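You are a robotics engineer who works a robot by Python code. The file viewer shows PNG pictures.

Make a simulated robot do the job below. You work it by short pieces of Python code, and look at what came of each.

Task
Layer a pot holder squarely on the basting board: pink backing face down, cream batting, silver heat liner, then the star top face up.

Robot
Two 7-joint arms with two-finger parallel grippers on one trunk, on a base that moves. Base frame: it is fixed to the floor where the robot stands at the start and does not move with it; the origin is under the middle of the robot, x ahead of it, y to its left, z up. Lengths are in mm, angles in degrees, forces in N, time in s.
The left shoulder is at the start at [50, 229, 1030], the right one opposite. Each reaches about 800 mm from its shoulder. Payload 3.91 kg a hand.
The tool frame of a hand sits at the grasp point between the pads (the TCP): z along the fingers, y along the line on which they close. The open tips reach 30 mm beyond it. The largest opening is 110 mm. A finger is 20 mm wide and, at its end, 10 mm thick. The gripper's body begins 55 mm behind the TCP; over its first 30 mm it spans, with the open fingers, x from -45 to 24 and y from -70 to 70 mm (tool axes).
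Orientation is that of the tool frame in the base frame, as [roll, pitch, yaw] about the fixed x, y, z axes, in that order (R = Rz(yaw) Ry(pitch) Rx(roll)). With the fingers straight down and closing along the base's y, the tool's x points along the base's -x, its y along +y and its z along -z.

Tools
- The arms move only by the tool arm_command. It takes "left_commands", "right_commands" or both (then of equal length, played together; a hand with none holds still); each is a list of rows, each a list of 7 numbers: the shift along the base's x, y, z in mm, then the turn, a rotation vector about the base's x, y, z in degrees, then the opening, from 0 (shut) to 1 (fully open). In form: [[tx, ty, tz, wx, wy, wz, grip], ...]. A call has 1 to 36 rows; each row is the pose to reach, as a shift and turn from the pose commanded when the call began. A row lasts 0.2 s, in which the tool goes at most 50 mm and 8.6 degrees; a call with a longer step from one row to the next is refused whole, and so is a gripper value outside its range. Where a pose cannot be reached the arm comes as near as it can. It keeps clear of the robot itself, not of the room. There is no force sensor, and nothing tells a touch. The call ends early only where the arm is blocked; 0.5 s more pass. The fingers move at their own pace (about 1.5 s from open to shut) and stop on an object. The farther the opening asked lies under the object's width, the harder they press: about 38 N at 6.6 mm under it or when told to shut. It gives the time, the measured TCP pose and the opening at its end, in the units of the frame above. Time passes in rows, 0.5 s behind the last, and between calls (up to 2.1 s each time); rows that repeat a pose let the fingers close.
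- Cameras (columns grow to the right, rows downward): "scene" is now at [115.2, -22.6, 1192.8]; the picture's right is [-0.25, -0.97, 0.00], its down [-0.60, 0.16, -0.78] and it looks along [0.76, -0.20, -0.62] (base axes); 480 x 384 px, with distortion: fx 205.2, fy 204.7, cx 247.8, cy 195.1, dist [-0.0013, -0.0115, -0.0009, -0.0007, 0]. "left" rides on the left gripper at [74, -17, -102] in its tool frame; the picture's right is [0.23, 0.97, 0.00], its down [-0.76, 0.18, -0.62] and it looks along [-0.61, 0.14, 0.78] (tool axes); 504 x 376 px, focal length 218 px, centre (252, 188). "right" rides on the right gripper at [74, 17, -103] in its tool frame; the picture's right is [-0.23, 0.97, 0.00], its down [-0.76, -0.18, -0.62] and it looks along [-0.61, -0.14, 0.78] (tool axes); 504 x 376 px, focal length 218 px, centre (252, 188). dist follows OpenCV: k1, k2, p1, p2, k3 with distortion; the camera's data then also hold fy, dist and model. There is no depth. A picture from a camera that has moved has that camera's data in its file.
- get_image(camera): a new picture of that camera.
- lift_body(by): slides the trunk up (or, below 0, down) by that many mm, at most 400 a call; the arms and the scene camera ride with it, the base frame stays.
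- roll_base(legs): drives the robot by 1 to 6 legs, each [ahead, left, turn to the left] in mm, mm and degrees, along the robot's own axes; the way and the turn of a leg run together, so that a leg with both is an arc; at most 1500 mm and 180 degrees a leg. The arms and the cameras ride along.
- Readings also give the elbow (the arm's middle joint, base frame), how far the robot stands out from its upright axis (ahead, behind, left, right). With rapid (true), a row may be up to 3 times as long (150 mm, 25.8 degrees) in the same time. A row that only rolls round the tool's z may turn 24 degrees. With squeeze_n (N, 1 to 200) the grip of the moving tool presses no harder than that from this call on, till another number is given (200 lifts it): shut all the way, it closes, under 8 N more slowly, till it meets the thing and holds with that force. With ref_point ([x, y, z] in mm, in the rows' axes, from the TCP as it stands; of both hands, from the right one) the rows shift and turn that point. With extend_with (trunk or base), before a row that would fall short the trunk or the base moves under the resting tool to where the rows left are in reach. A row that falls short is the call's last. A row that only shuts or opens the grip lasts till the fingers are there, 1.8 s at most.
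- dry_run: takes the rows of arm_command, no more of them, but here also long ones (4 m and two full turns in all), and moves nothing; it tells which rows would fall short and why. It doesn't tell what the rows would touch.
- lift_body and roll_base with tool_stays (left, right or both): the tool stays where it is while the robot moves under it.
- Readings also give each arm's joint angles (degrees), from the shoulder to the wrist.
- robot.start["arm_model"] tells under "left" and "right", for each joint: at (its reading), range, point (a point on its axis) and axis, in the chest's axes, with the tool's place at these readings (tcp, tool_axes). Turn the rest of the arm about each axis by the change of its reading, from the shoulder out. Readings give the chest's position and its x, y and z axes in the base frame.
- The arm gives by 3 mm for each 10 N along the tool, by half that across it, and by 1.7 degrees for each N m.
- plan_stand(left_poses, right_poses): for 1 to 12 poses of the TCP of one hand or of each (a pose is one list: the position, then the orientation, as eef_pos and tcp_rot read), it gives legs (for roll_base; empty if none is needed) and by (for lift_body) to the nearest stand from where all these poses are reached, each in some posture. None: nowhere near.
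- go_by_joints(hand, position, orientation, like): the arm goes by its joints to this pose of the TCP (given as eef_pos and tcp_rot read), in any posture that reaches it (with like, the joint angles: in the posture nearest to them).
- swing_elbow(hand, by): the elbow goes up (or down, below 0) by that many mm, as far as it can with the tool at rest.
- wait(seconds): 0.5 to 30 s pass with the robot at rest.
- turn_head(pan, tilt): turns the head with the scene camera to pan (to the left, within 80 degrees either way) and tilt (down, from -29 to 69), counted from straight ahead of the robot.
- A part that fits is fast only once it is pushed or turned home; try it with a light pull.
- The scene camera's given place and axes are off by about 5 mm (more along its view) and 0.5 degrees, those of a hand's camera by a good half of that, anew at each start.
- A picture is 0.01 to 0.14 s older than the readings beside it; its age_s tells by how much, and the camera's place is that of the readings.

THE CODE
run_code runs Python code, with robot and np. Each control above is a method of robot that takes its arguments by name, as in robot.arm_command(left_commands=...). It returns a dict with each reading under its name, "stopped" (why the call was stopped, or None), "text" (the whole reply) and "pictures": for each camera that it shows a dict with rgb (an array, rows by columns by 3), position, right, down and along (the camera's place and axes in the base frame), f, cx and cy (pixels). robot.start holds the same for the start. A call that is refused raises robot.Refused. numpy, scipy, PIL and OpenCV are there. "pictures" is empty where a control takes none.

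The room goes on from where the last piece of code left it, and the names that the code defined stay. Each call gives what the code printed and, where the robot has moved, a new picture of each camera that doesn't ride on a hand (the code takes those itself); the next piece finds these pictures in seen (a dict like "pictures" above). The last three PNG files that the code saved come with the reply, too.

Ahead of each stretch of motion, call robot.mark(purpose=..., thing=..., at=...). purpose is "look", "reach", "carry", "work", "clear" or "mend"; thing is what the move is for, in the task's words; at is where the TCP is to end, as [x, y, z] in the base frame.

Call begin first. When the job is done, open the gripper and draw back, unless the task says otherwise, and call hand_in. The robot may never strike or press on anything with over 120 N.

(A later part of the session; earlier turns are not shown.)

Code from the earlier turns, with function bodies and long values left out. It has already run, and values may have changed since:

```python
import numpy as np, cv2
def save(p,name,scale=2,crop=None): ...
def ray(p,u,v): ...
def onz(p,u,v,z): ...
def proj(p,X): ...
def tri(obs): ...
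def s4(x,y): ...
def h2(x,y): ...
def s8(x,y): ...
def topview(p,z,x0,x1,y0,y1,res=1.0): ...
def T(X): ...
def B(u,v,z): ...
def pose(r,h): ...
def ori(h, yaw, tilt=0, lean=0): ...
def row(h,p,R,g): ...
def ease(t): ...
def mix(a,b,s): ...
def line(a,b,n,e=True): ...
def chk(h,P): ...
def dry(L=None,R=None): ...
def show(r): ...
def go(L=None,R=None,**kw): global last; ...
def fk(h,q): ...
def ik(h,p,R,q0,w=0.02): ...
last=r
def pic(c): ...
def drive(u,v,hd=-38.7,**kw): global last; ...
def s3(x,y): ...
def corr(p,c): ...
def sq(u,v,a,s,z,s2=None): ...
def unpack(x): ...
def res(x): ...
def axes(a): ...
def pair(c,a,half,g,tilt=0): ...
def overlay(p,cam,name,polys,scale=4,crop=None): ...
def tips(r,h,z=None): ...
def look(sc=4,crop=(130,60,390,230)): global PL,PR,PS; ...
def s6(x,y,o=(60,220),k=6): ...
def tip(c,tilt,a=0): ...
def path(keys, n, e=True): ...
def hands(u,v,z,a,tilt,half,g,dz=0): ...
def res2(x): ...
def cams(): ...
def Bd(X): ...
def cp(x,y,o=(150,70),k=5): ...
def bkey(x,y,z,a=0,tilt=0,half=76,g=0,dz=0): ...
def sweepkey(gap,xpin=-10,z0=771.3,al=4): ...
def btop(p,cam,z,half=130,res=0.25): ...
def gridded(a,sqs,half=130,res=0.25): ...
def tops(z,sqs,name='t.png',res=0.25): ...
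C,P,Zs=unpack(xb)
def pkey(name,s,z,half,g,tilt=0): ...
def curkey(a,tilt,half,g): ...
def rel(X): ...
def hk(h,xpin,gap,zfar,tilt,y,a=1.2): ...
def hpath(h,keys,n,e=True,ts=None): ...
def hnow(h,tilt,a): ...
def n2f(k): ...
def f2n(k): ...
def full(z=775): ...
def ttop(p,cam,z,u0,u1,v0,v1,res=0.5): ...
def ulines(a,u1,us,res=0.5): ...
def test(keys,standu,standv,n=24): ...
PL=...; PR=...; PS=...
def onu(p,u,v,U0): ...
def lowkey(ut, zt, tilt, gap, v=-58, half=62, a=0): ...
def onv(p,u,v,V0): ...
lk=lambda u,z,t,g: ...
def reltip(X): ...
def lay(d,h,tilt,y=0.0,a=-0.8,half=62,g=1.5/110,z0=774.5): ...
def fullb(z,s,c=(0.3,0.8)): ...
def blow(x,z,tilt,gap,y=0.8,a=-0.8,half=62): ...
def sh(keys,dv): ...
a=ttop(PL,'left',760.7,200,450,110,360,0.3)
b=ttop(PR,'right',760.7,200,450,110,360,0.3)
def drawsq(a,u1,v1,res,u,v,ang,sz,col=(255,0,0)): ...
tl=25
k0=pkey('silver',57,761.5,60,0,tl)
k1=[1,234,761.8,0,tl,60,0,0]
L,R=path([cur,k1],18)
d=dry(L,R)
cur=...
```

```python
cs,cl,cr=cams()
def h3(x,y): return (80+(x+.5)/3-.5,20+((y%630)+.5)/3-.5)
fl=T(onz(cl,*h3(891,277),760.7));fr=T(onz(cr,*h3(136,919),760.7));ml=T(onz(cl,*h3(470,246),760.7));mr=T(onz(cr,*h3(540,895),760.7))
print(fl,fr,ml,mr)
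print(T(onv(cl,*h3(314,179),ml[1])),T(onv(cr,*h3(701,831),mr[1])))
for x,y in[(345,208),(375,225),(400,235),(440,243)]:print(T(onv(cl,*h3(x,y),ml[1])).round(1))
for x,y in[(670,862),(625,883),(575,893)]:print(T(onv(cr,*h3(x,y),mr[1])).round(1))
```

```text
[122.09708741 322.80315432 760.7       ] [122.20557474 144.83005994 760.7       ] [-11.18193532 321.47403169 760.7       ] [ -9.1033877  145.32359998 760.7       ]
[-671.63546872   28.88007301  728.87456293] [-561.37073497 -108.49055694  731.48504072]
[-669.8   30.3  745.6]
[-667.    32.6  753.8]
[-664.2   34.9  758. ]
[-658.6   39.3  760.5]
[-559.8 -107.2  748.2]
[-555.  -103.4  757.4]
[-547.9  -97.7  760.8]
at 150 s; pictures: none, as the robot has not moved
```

```python
print(onv(cl,*h3(314,179),ml[1]),onv(cr,*h3(701,831),mr[1]))
vs=234.2
lk=lambda *a:lowkey(*a,v=vs,half=60)
ks=[cur,lk(-3,780,30,8),lk(-34,788,44,45),lk(-53,762,56,76),lk(-51,728,62,85),lk(-40,716,65,85),lk(-24,714,69,82),lk(-17,719,73,76),lk(-20,727,76,66),lk(-26,736,77,58)]
L,R=path(ks,26)
print(chk('left',L),chk('right',R));d=dry(L,R)
if 'every row' in d['text']:
    robot.mark(purpose='reach',thing='silver heat liner',at=[float(x) for x in B(-48,vs,771)])
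    go(L,R);cur=ks[-1]
    look(3,(80,20,430,230))
```

```text
[-34.10768887 321.47403169 728.87456293] [-33.94371537 145.32359998 731.48504072]
(np.float64(11.676196139649285), np.float64(4.347481343062966)) (np.float64(11.676196139649285), np.float64(4.347481343062966))
every row is in reach
left T [-48.6 293.4 771.4] cmdT [-48.7 294.2 771. ] rot err 0.32 gap 58.2 q [37.6, 27.2, -98.4, 124.8, -43.6, -100.1, 0.4] elb [-192.  592.  820.]
right T [-48.6 175.4 769.6] cmdT [-48.7 174.2 771. ] rot err 0.37 gap 58.4 q [34.2, 28.9, -95.6, 125.5, -45.5, -98.4, -1.3] elb [-203. -122.  816.]
stopped None clock 156.5 base [297.4, 319.7, -38.6] chest z 1048.5
at 157 s; pictures: scene, h.png
```

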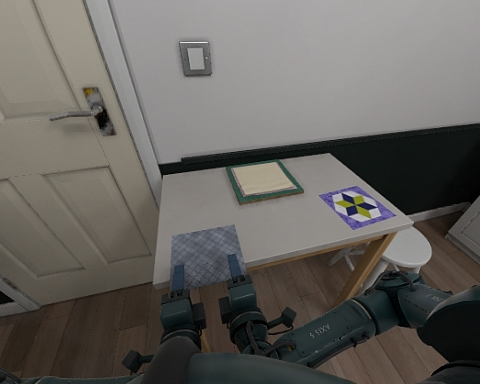

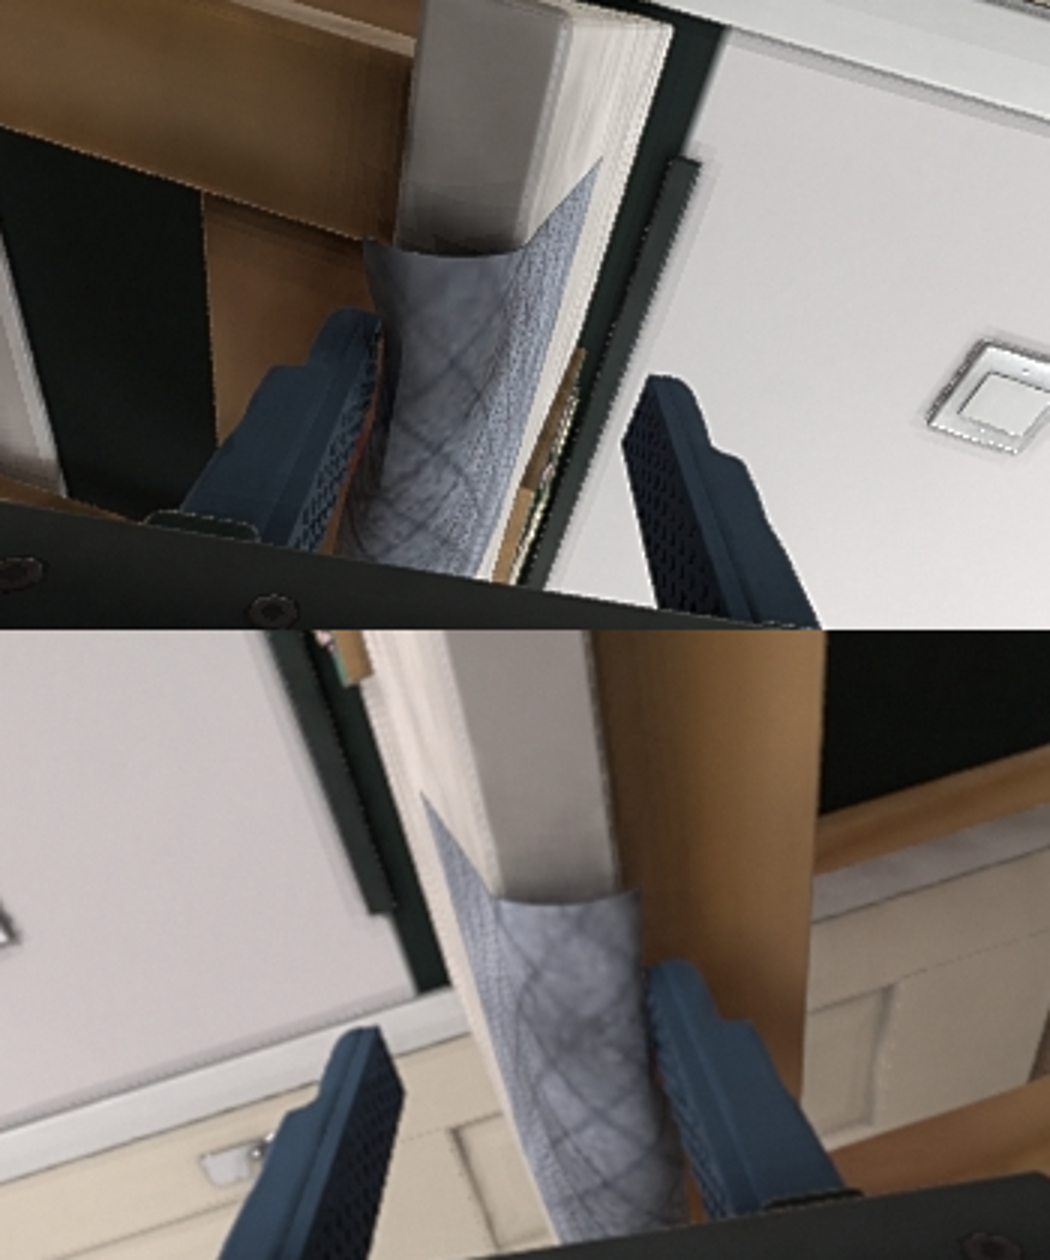

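```python
cs,cl,cr=cams()
print(onv(cl,*h3(362,237),322),onv(cr,*h3(640,890),145))
for x,y in[(400,252),(450,258),(500,255),(527,246)]:print(onv(cl,*h3(x,y),322).round(1))
for x,y in[(610,899),(560,904),(500,898)]:print(onv(cr,*h3(x,y),145).round(1))
def br(a,g=0.6): return (255*(np.asarray(a)/255.)**g).astype(np.uint8)
a=np.concatenate([br(PL['rgb'])[85:215,160:270],br(PR['rgb'])[85:215,235:345]],1);save(a,'z.png',7)
save(PS,'s.png',7,(150,215,280,320))
print([T(np.array(x)).round(1) for x in tips(last,'left')])
```

```text
[-36.74362635 322.         733.74004061] [-38.30093706 145.         737.91631516]
[-38.2 322.  741.7]
[-33.3 322.  749.7]
[-22.9 322.  756.9]
[-11.9 322.  760.2]
[-38.1 145.  743.6]
[-32.9 145.  751.7]
[-19.5 145.  760.6]
[array([[-12.8, 303.5, 792.8],
       [-12.7, 283.5, 792.8],
       [-10.4, 283.5, 802.5],
       [-10.5, 303.5, 802.5]]), array([[-26.2, 303.5, 736.2],
       [-26.1, 283.5, 736.2],
       [-28.4, 283.5, 726.4],
       [-28.5, 303.5, 726.4]])]
at 157 s; pictures: z.png, s.png
```

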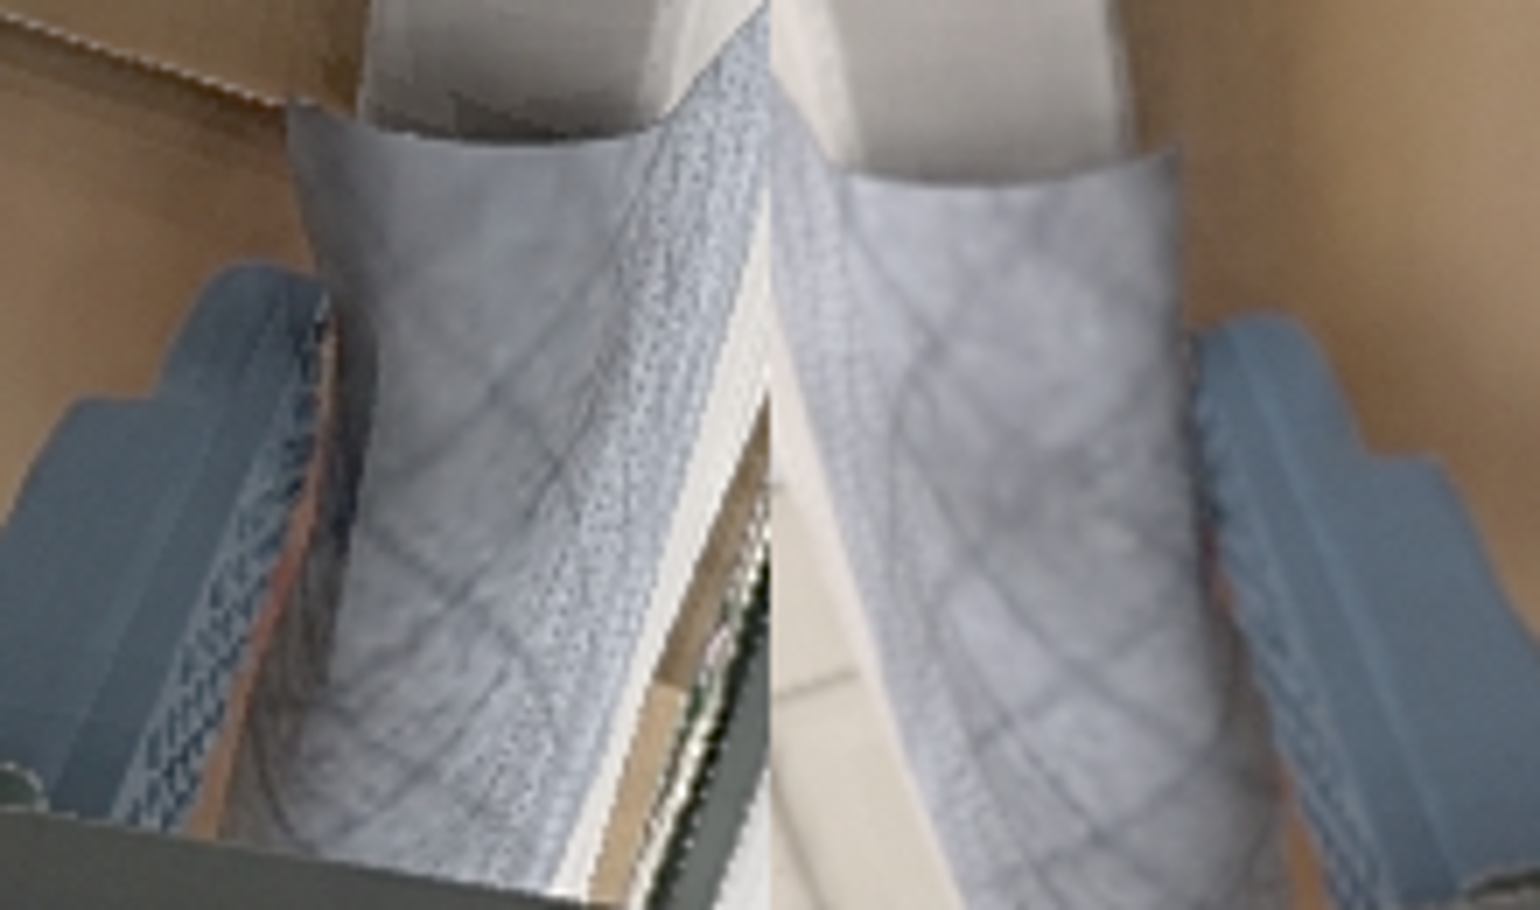

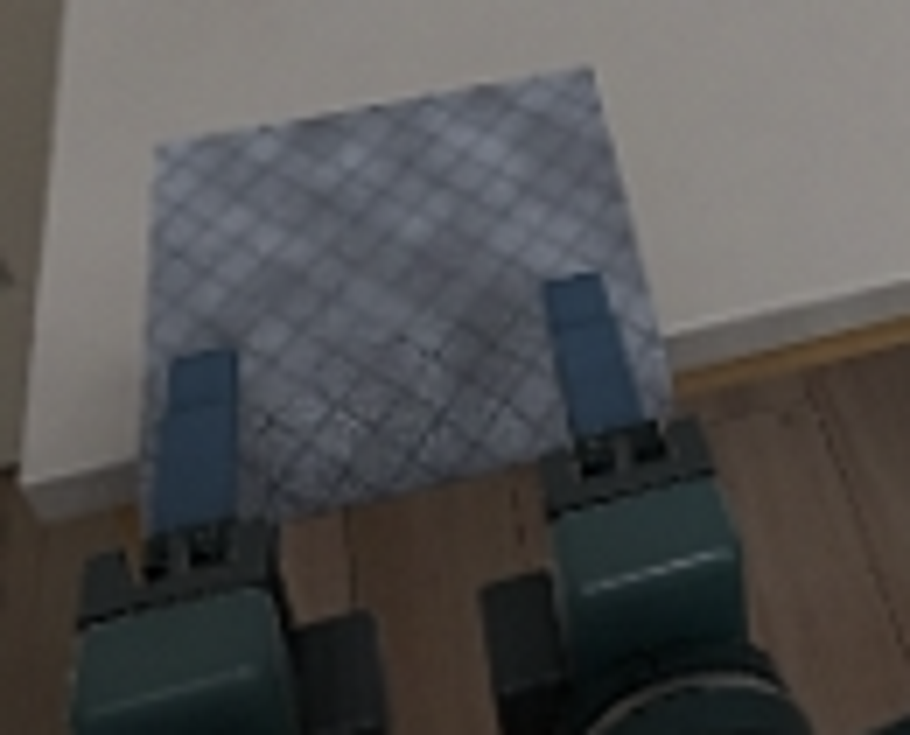

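```python
def ov(p,q,crop,lines,sc=9,g=0.55):
    a=br(p['rgb'],g)[crop[1]:crop[3],crop[0]:crop[2]];a=cv2.resize(a,None,fx=sc,fy=sc,interpolation=cv2.INTER_CUBIC)
    for pts,col in lines:
        uv=(proj(q,np.array(pts))-crop[:2]+.5)*sc-.5
        for x in uv: cv2.circle(a,tuple(np.round(x).astype(int)),2,col,-1)
    return a
out=[]
for h,p,q,crop in(('left',PL,cl,(165,90,250,200)),('right',PR,cr,(255,90,340,200))):
    pp,Rr=pose(last,h);g=last[h+'_finger_gap']/2;s=-1 if h=='left' else 1
    ln=[]
    for dd,col in((0,(255,0,0)),(10,(0,255,0)),(20,(255,255,0))):
        ln.append(([pp+Rr.apply([x,s*g,30-dd]) for x in np.arange(-10,10.1,2.5)],col))
        ln.append(([pp+Rr.apply([x,s*g,30-dd]) for x in list(np.arange(-100,-10,10))+[20,28]],tuple(c*0.7 for c in col)))
    out.append(ov(p,q,crop,ln))
save(np.concatenate(out,1),'z.png',1)
```

```text
at 157 s; pictures: z.png
```

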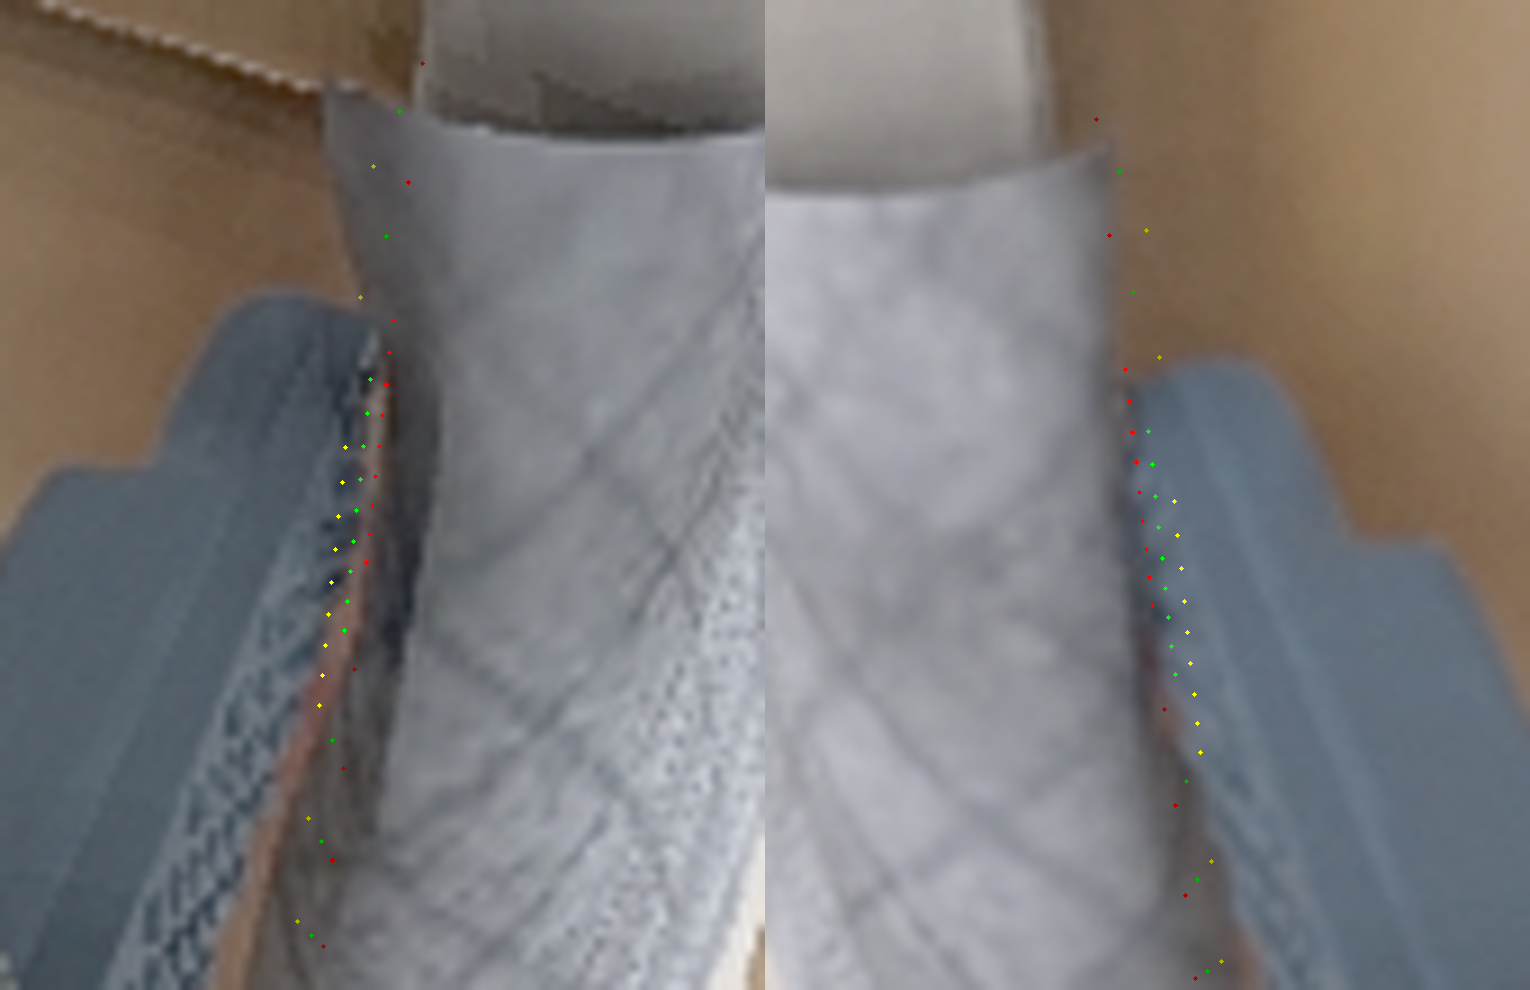

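```python
ks=[cur,lk(-32,736,77,58),lk(-38,738,77,58),lk(-41,743,77,55)]
L,R=path(ks,7)
print(chk('left',L),chk('right',R));d=dry(L,R)
def zz():
    look(3,(80,20,430,230))
    a=np.concatenate([br(PL['rgb'])[75:215,160:290],br(PR['rgb'])[75:215,215:345]],1);save(a,'z.png',6)
if 'every row' in d['text']:
    go(L,R);cur=ks[-1]
    zz()
```

```text
(np.float64(3.822974418929215), np.float64(0.0)) (np.float64(3.822974418929215), np.float64(0.0))
every row is in reach
left T [-63.2 294.5 776. ] cmdT [-64.  294.2 776.5] rot err 0.32 gap 54.6 q [33.9, 27.3, -97.1, 127.0, -47.0, -100.9, -2.7] elb [-205.  592.  812.]
right T [-65.1 175.6 776.6] cmdT [-64.  174.2 776.5] rot err 0.37 gap 55.8 q [33.9, 28.4, -97.5, 127.7, -47.1, -101.4, -2.2] elb [-201. -120.  813.]
stopped None clock 158.9 base [297.4, 319.7, -38.6] chest z 1048.4
at 159 s; pictures: scene, h.png, z.png
```

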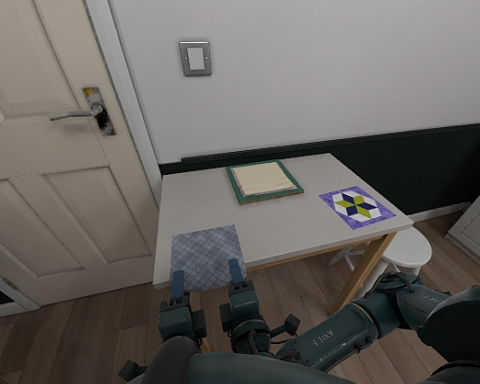

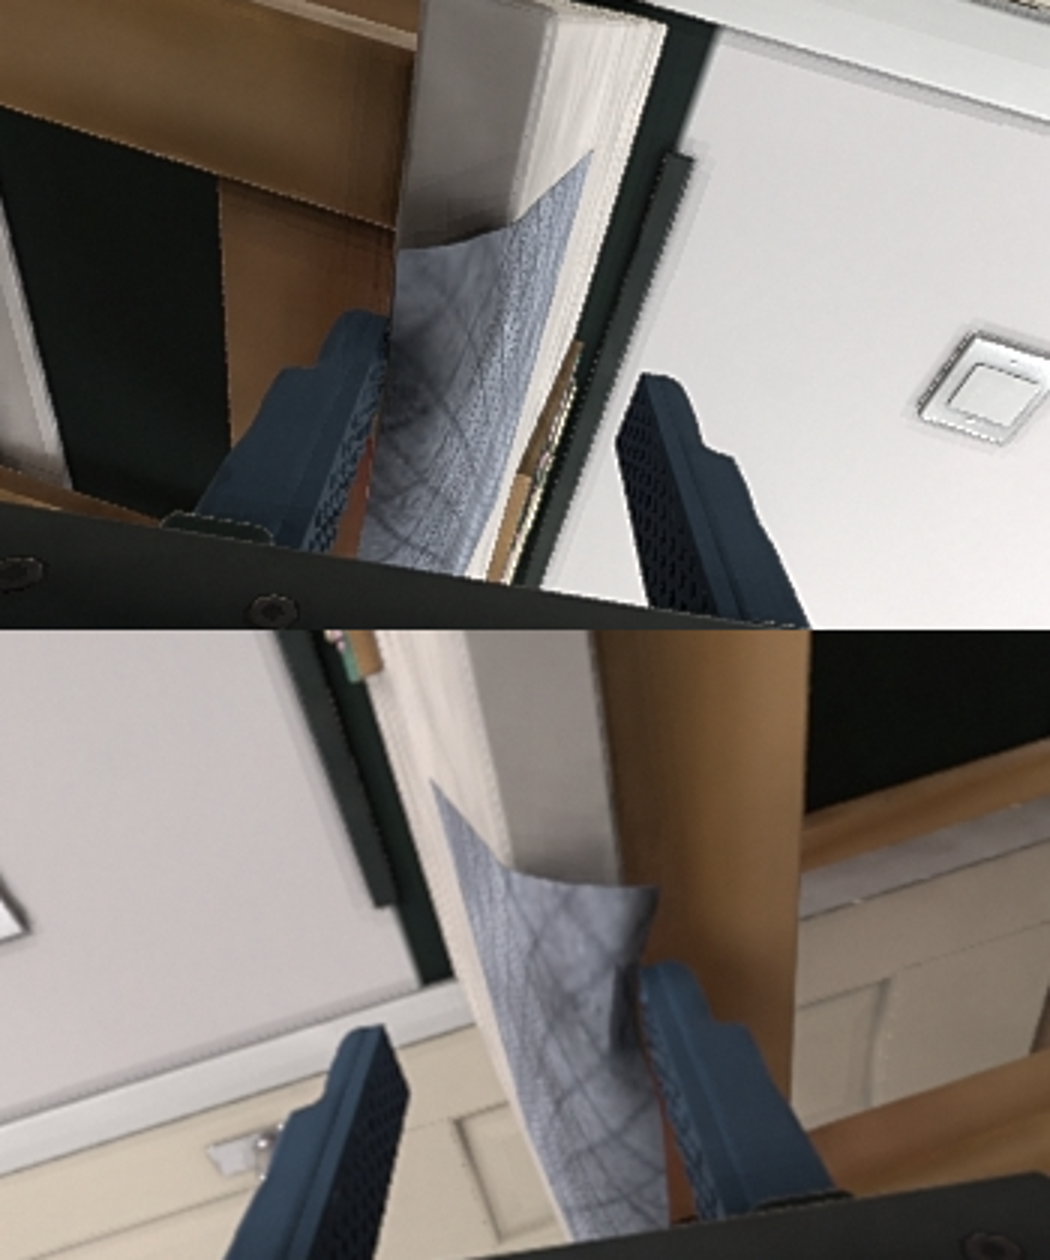

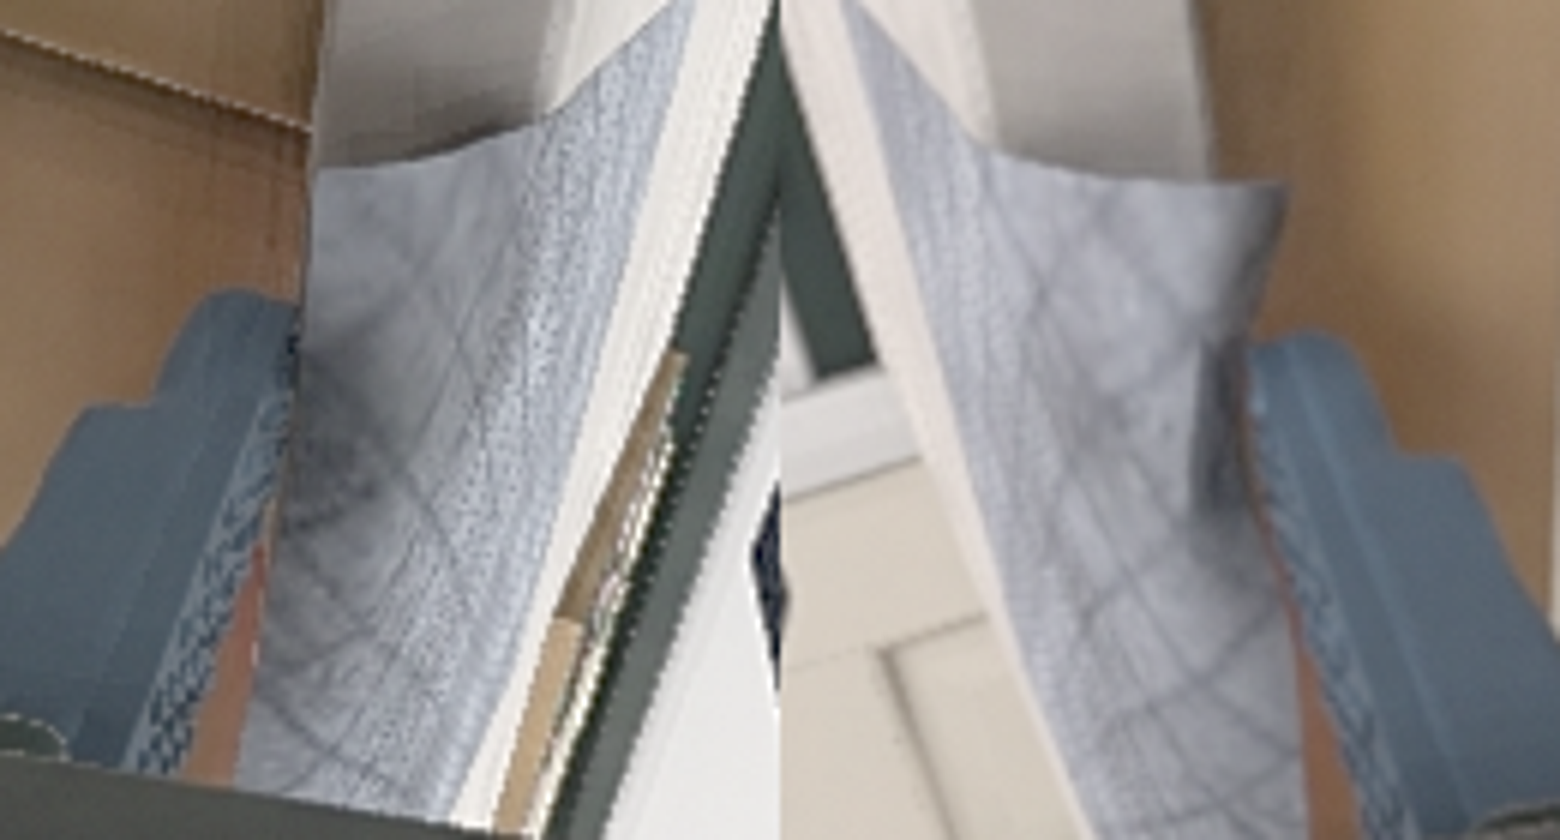

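```python
cs,cl,cr=cams()
for x,y in[(397,250),(450,245),(490,234),(515,222)]:print(onv(cl,*h3(x,y),322).round(1))
for x,y in[(658,887),(620,888),(560,880),(505,868)]:print(onv(cr,*h3(x,y),145).round(1))
print(T(onz(cl,*h3(594,149),760.7)))
def zov():
    out=[]
    for h,p,q,crop in(('left',PL,cl,(175,90,260,200)),('right',PR,cr,(245,90,330,200))):
        pp,Rr=pose(last,h);g=last[h+'_finger_gap']/2;s=-1 if h=='left' else 1
        ln=[]
        for dd,col in((0,(255,0,0)),(10,(0,255,0)),(20,(255,255,0))):
            ln.append(([pp+Rr.apply([x,s*g,30-dd]) for x in np.arange(-10,10.1,2.5)],col))
        out.append(ov(p,q,crop,ln))
    save(np.concatenate(out,1),'z.png',1)
zov()
save(br(PS['rgb']),'s.png',9,(160,245,270,315))
```

```text
[-52.8 322.  745.9]
[-41.3 322.  752.5]
[-26.7 322.  756.9]
[-12.2 322.  759.1]
[-60.3 145.  741. ]
[-55.3 145.  746.1]
[-41.5 145.  753.3]
[-23.2 145.  760.5]
[124.35461694 321.16668224 760.7       ]
at 159 s; pictures: z.png, s.png
```

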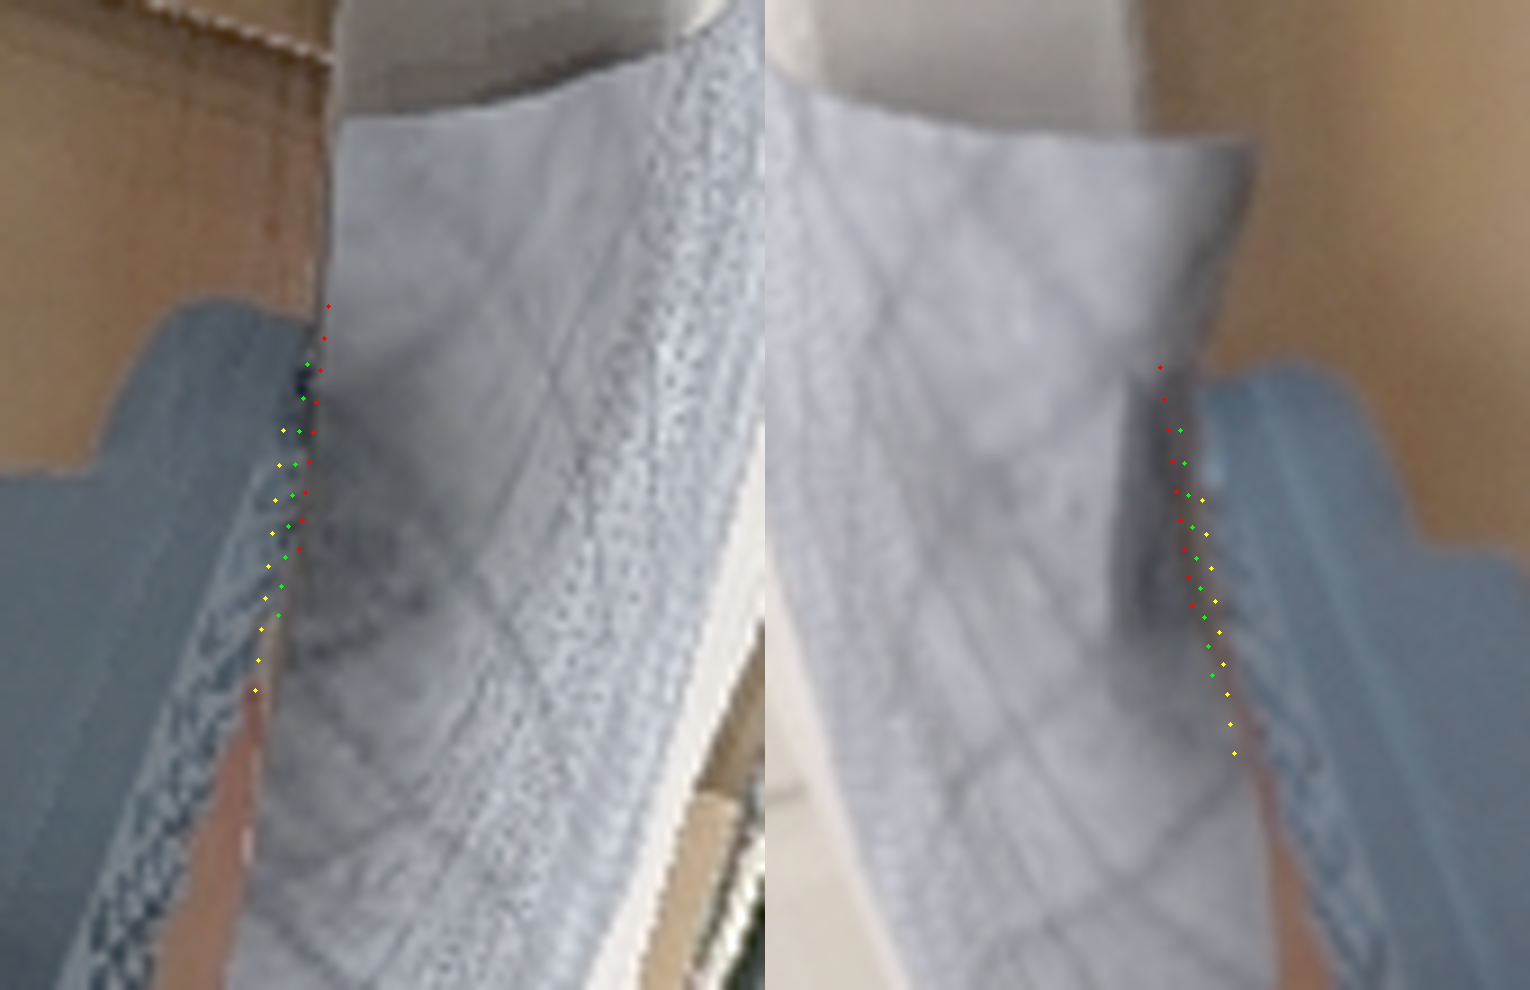

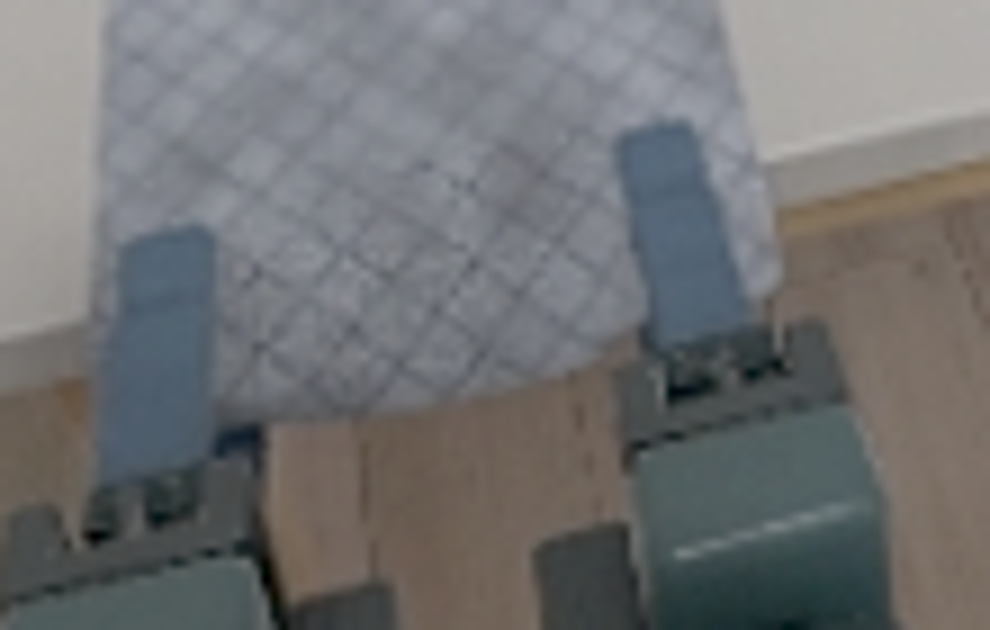

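```python
for x,y in[(225,422),(300,420),(400,410),(500,388),(560,370),(600,348),(640,325),(755,298),(780,280)]:
    print((x,y),T(onz(cs,*cp(x,y,(160,245),9),747)).round(1))
print([T(np.array(x)).round(1) for x in tips(last,'right')])
print(T(cr['position']),T(cl['position']))
save(br(PS['rgb']),'s.png',7,(150,215,280,320))
a=ttop(PS,'scene',760.7,-90,150,120,350,0.25);save(ulines(br(a),150,[-60,-15,122],0.25),'t.png',1)
save(br(PR['rgb'],.7),'z.png',10,(270,90,330,190))
```

```text
(225, 422) [-46.1 293.1 747. ]
(300, 420) [-50.4 274.7 747. ]
(400, 410) [-54.2 250.  747. ]
(500, 388) [-54.9 224.7 747. ]
(560, 370) [-54.1 209.  747. ]
(600, 348) [-50.9 198.  747. ]
(640, 325) [-47.3 186.6 747. ]
(755, 298) [-47.6 155.5 747. ]
(780, 280) [-44.3 147.8 747. ]
[array([[-42.4, 165.5, 742.6],
       [-42.3, 185.5, 742.5],
       [-44.6, 185.5, 732.8],
       [-44.7, 165.5, 732.9]]), array([[-29.5, 165.7, 796.9],
       [-29.5, 185.7, 796.8],
       [-27.2, 185.7, 806.5],
       [-27.2, 165.7, 806.6]])]
[-168.2159173   103.34358594  782.73691302] [-168.97768027  363.74753117  785.6617843 ]
at 159 s; pictures: s.png, t.png, z.png
```

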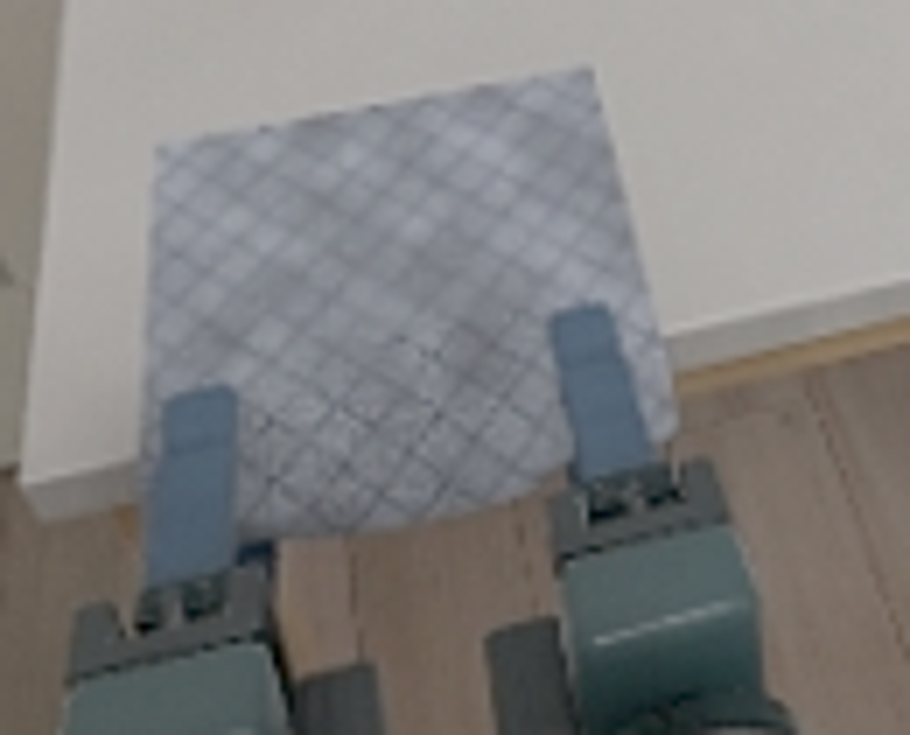

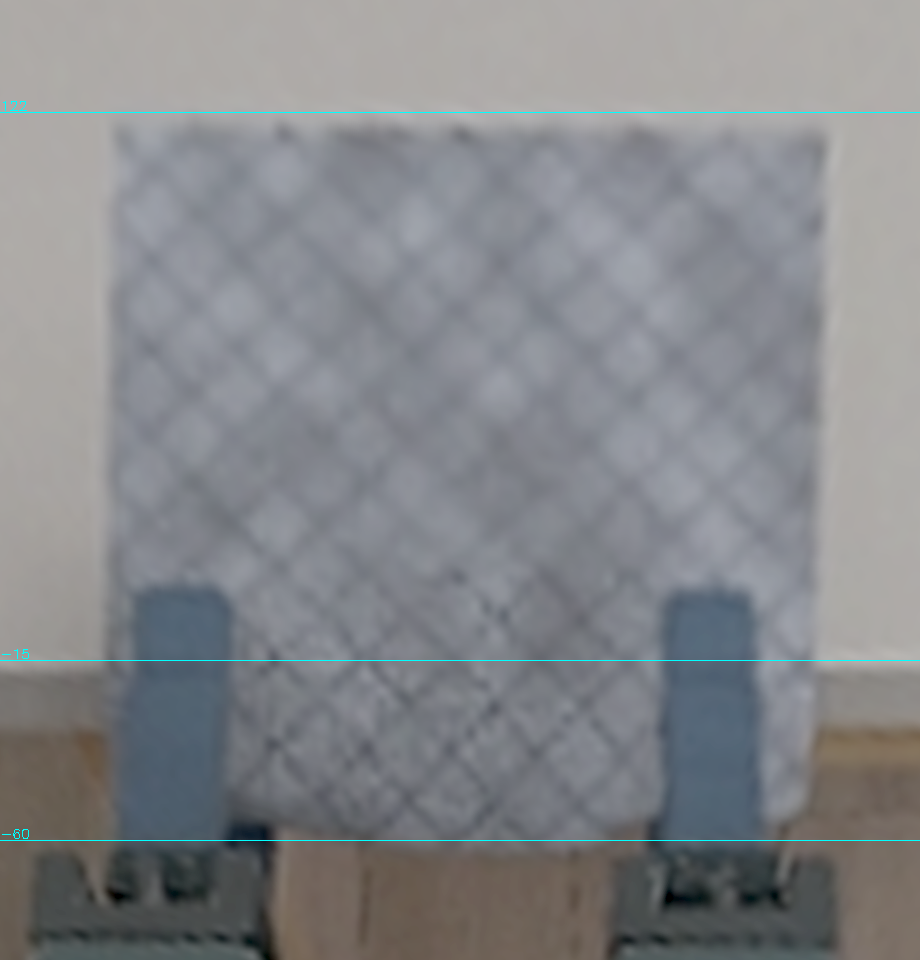

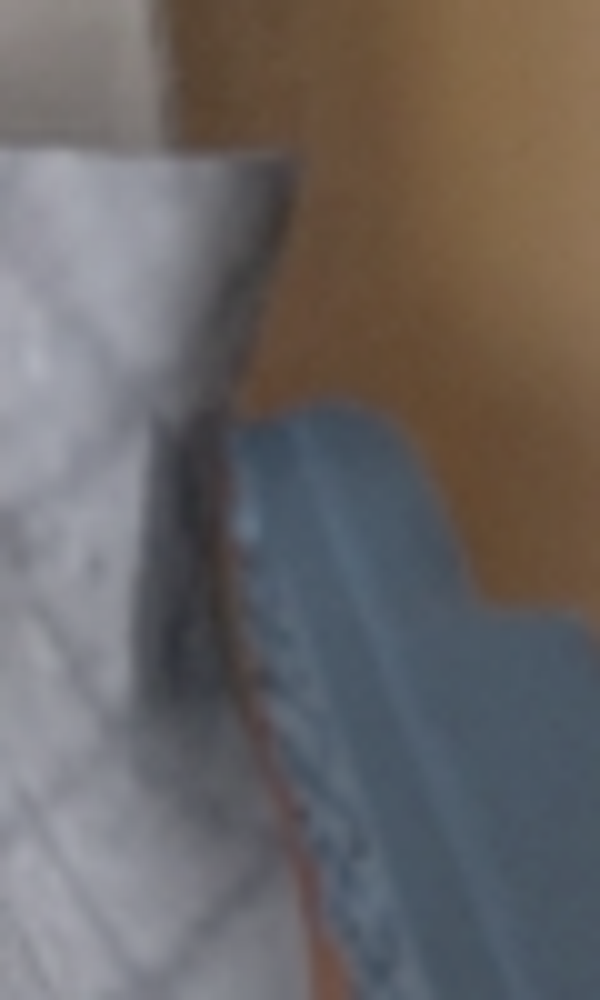

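```python
def two(kl,kr,n,e=True):
    return path(kl,n,e)[0],path(kr,n,e)[1]
kl=[cur,lk(-44,749,77,50)];kr=[cur,lk(-46.5,744,77,55)]
L,R=two(kl,kr,4)
d=dry(L,R)
if 'every row' in d['text']:
    go(L,R);curl,curr=kl[-1],kr[-1]
    zz();save(br(PS['rgb']),'s.png',7,(150,215,280,320))
```

```text
every row is in reach
left T [-67.3 293.3 780.5] cmdT [-67.6 294.2 780.1] rot err 0.32 gap 50.7 q [32.7, 27.1, -96.2, 127.9, -47.8, -100.9, -4.2] elb [-212.  592.  807.]
right T [-69.3 174.  776.7] cmdT [-69.5 174.2 777.5] rot err 0.37 gap 55.8 q [32.4, 28.6, -96.9, 128.5, -48.5, -101.4, -3.3] elb [-210. -121.  809.]
stopped None clock 160.4 base [297.4, 319.7, -38.6] chest z 1048.4
at 161 s; pictures: scene, h.png, z.png, s.png
```

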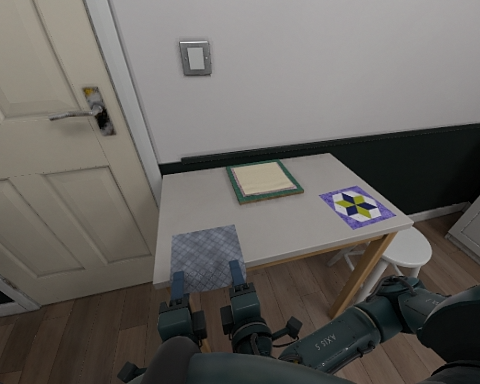

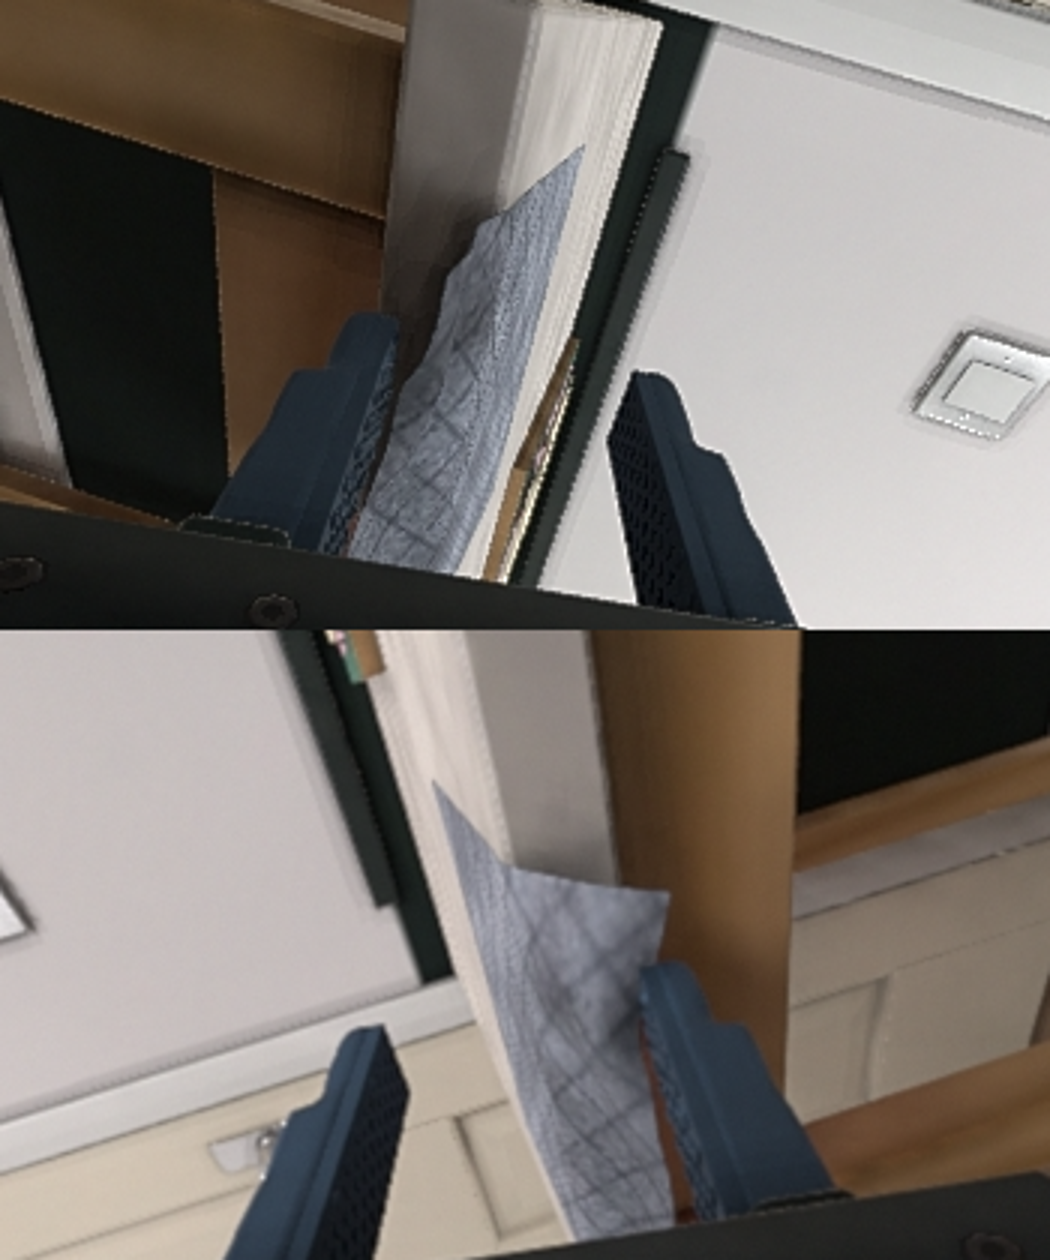

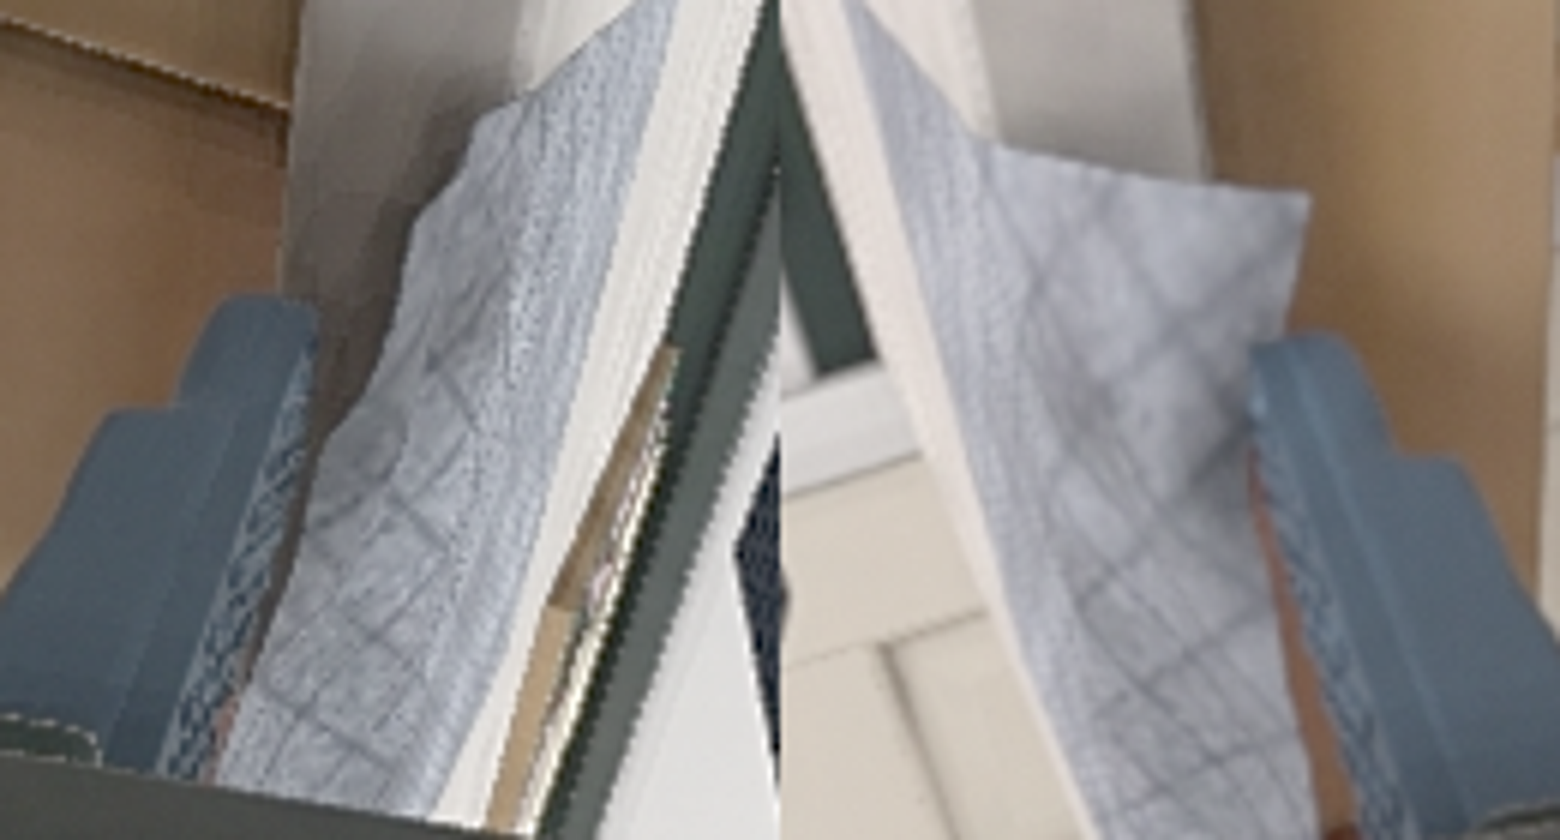

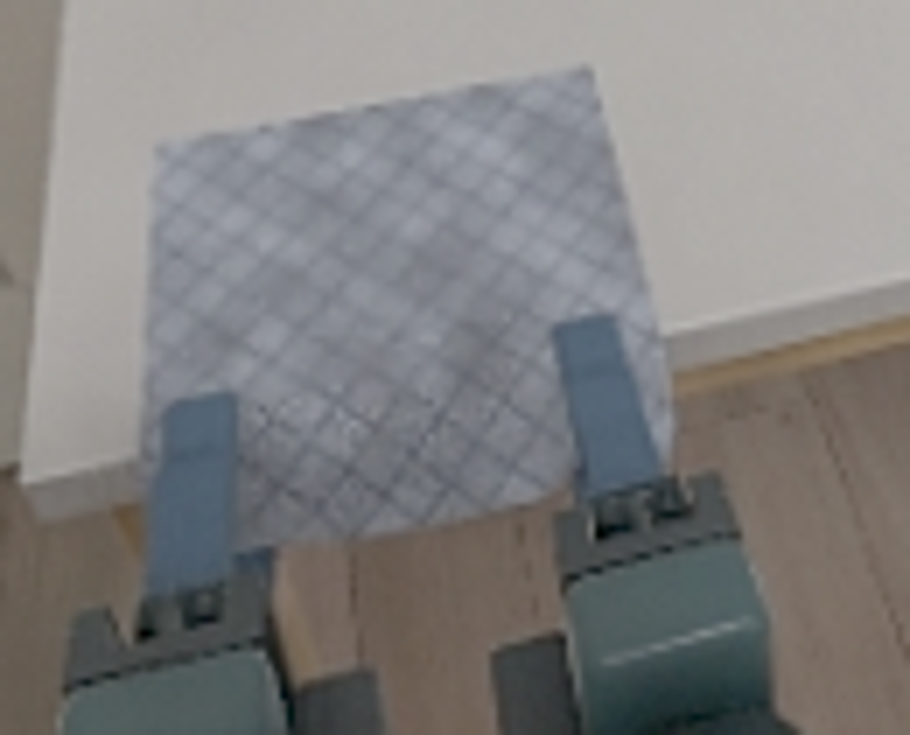

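```python
cs,cl,cr=cams()
for x,y in[(447,275),(480,224),(505,210)]:print(onv(cl,*h3(x,y),322).round(1))
for x,y in[(669,892),(620,887),(560,877),(505,867)]:print(onv(cr,*h3(x,y),145).round(1))
for x,y,v in[(660,950,156),(641,1020,175),(655,1100,200),(672,1200,240)]:print([onv(cr,*h3(x,y),v+dv).round(1) for dv in(-5,0,5)])
for x,y in[(240,552),(300,545),(400,530),(500,512),(560,492),(575,478)]:
    print((x,y),T(onz(cs,*cp(x,y,(150,215),7),747)).round(1))
zov()
```

```text
[-66.9 322.  762.1]
[-33.6 322.  758.7]
[-17.5 322.  760.2]
[-65.2 145.  740.3]
[-55.8 145.  745.9]
[-40.3 145.  753.1]
[-22.5 145.  760.9]
[array([-73.3, 151. , 746. ]), array([-63.1, 156. , 742.2]), array([-53. , 161. , 738.3])]
[array([-61.9, 170. , 747. ]), array([-53.7, 175. , 744.3]), array([-45.5, 180. , 741.6])]
[array([-56.5, 195. , 744.2]), array([-50.2, 200. , 742.1]), array([-43.9, 205. , 740. ])]
[array([-50.7, 235. , 740.8]), array([-46.1, 240. , 739.2]), array([-41.5, 245. , 737.5])]
(240, 552) [-50.6 294.7 747. ]
(300, 545) [-53.2 275.8 747. ]
(400, 530) [-56.4 244.  747. ]
(500, 512) [-58.7 211.5 747. ]
(560, 492) [-57.  191.1 747. ]
(575, 478) [-53.5 185.3 747. ]
at 161 s; pictures: z.png
```

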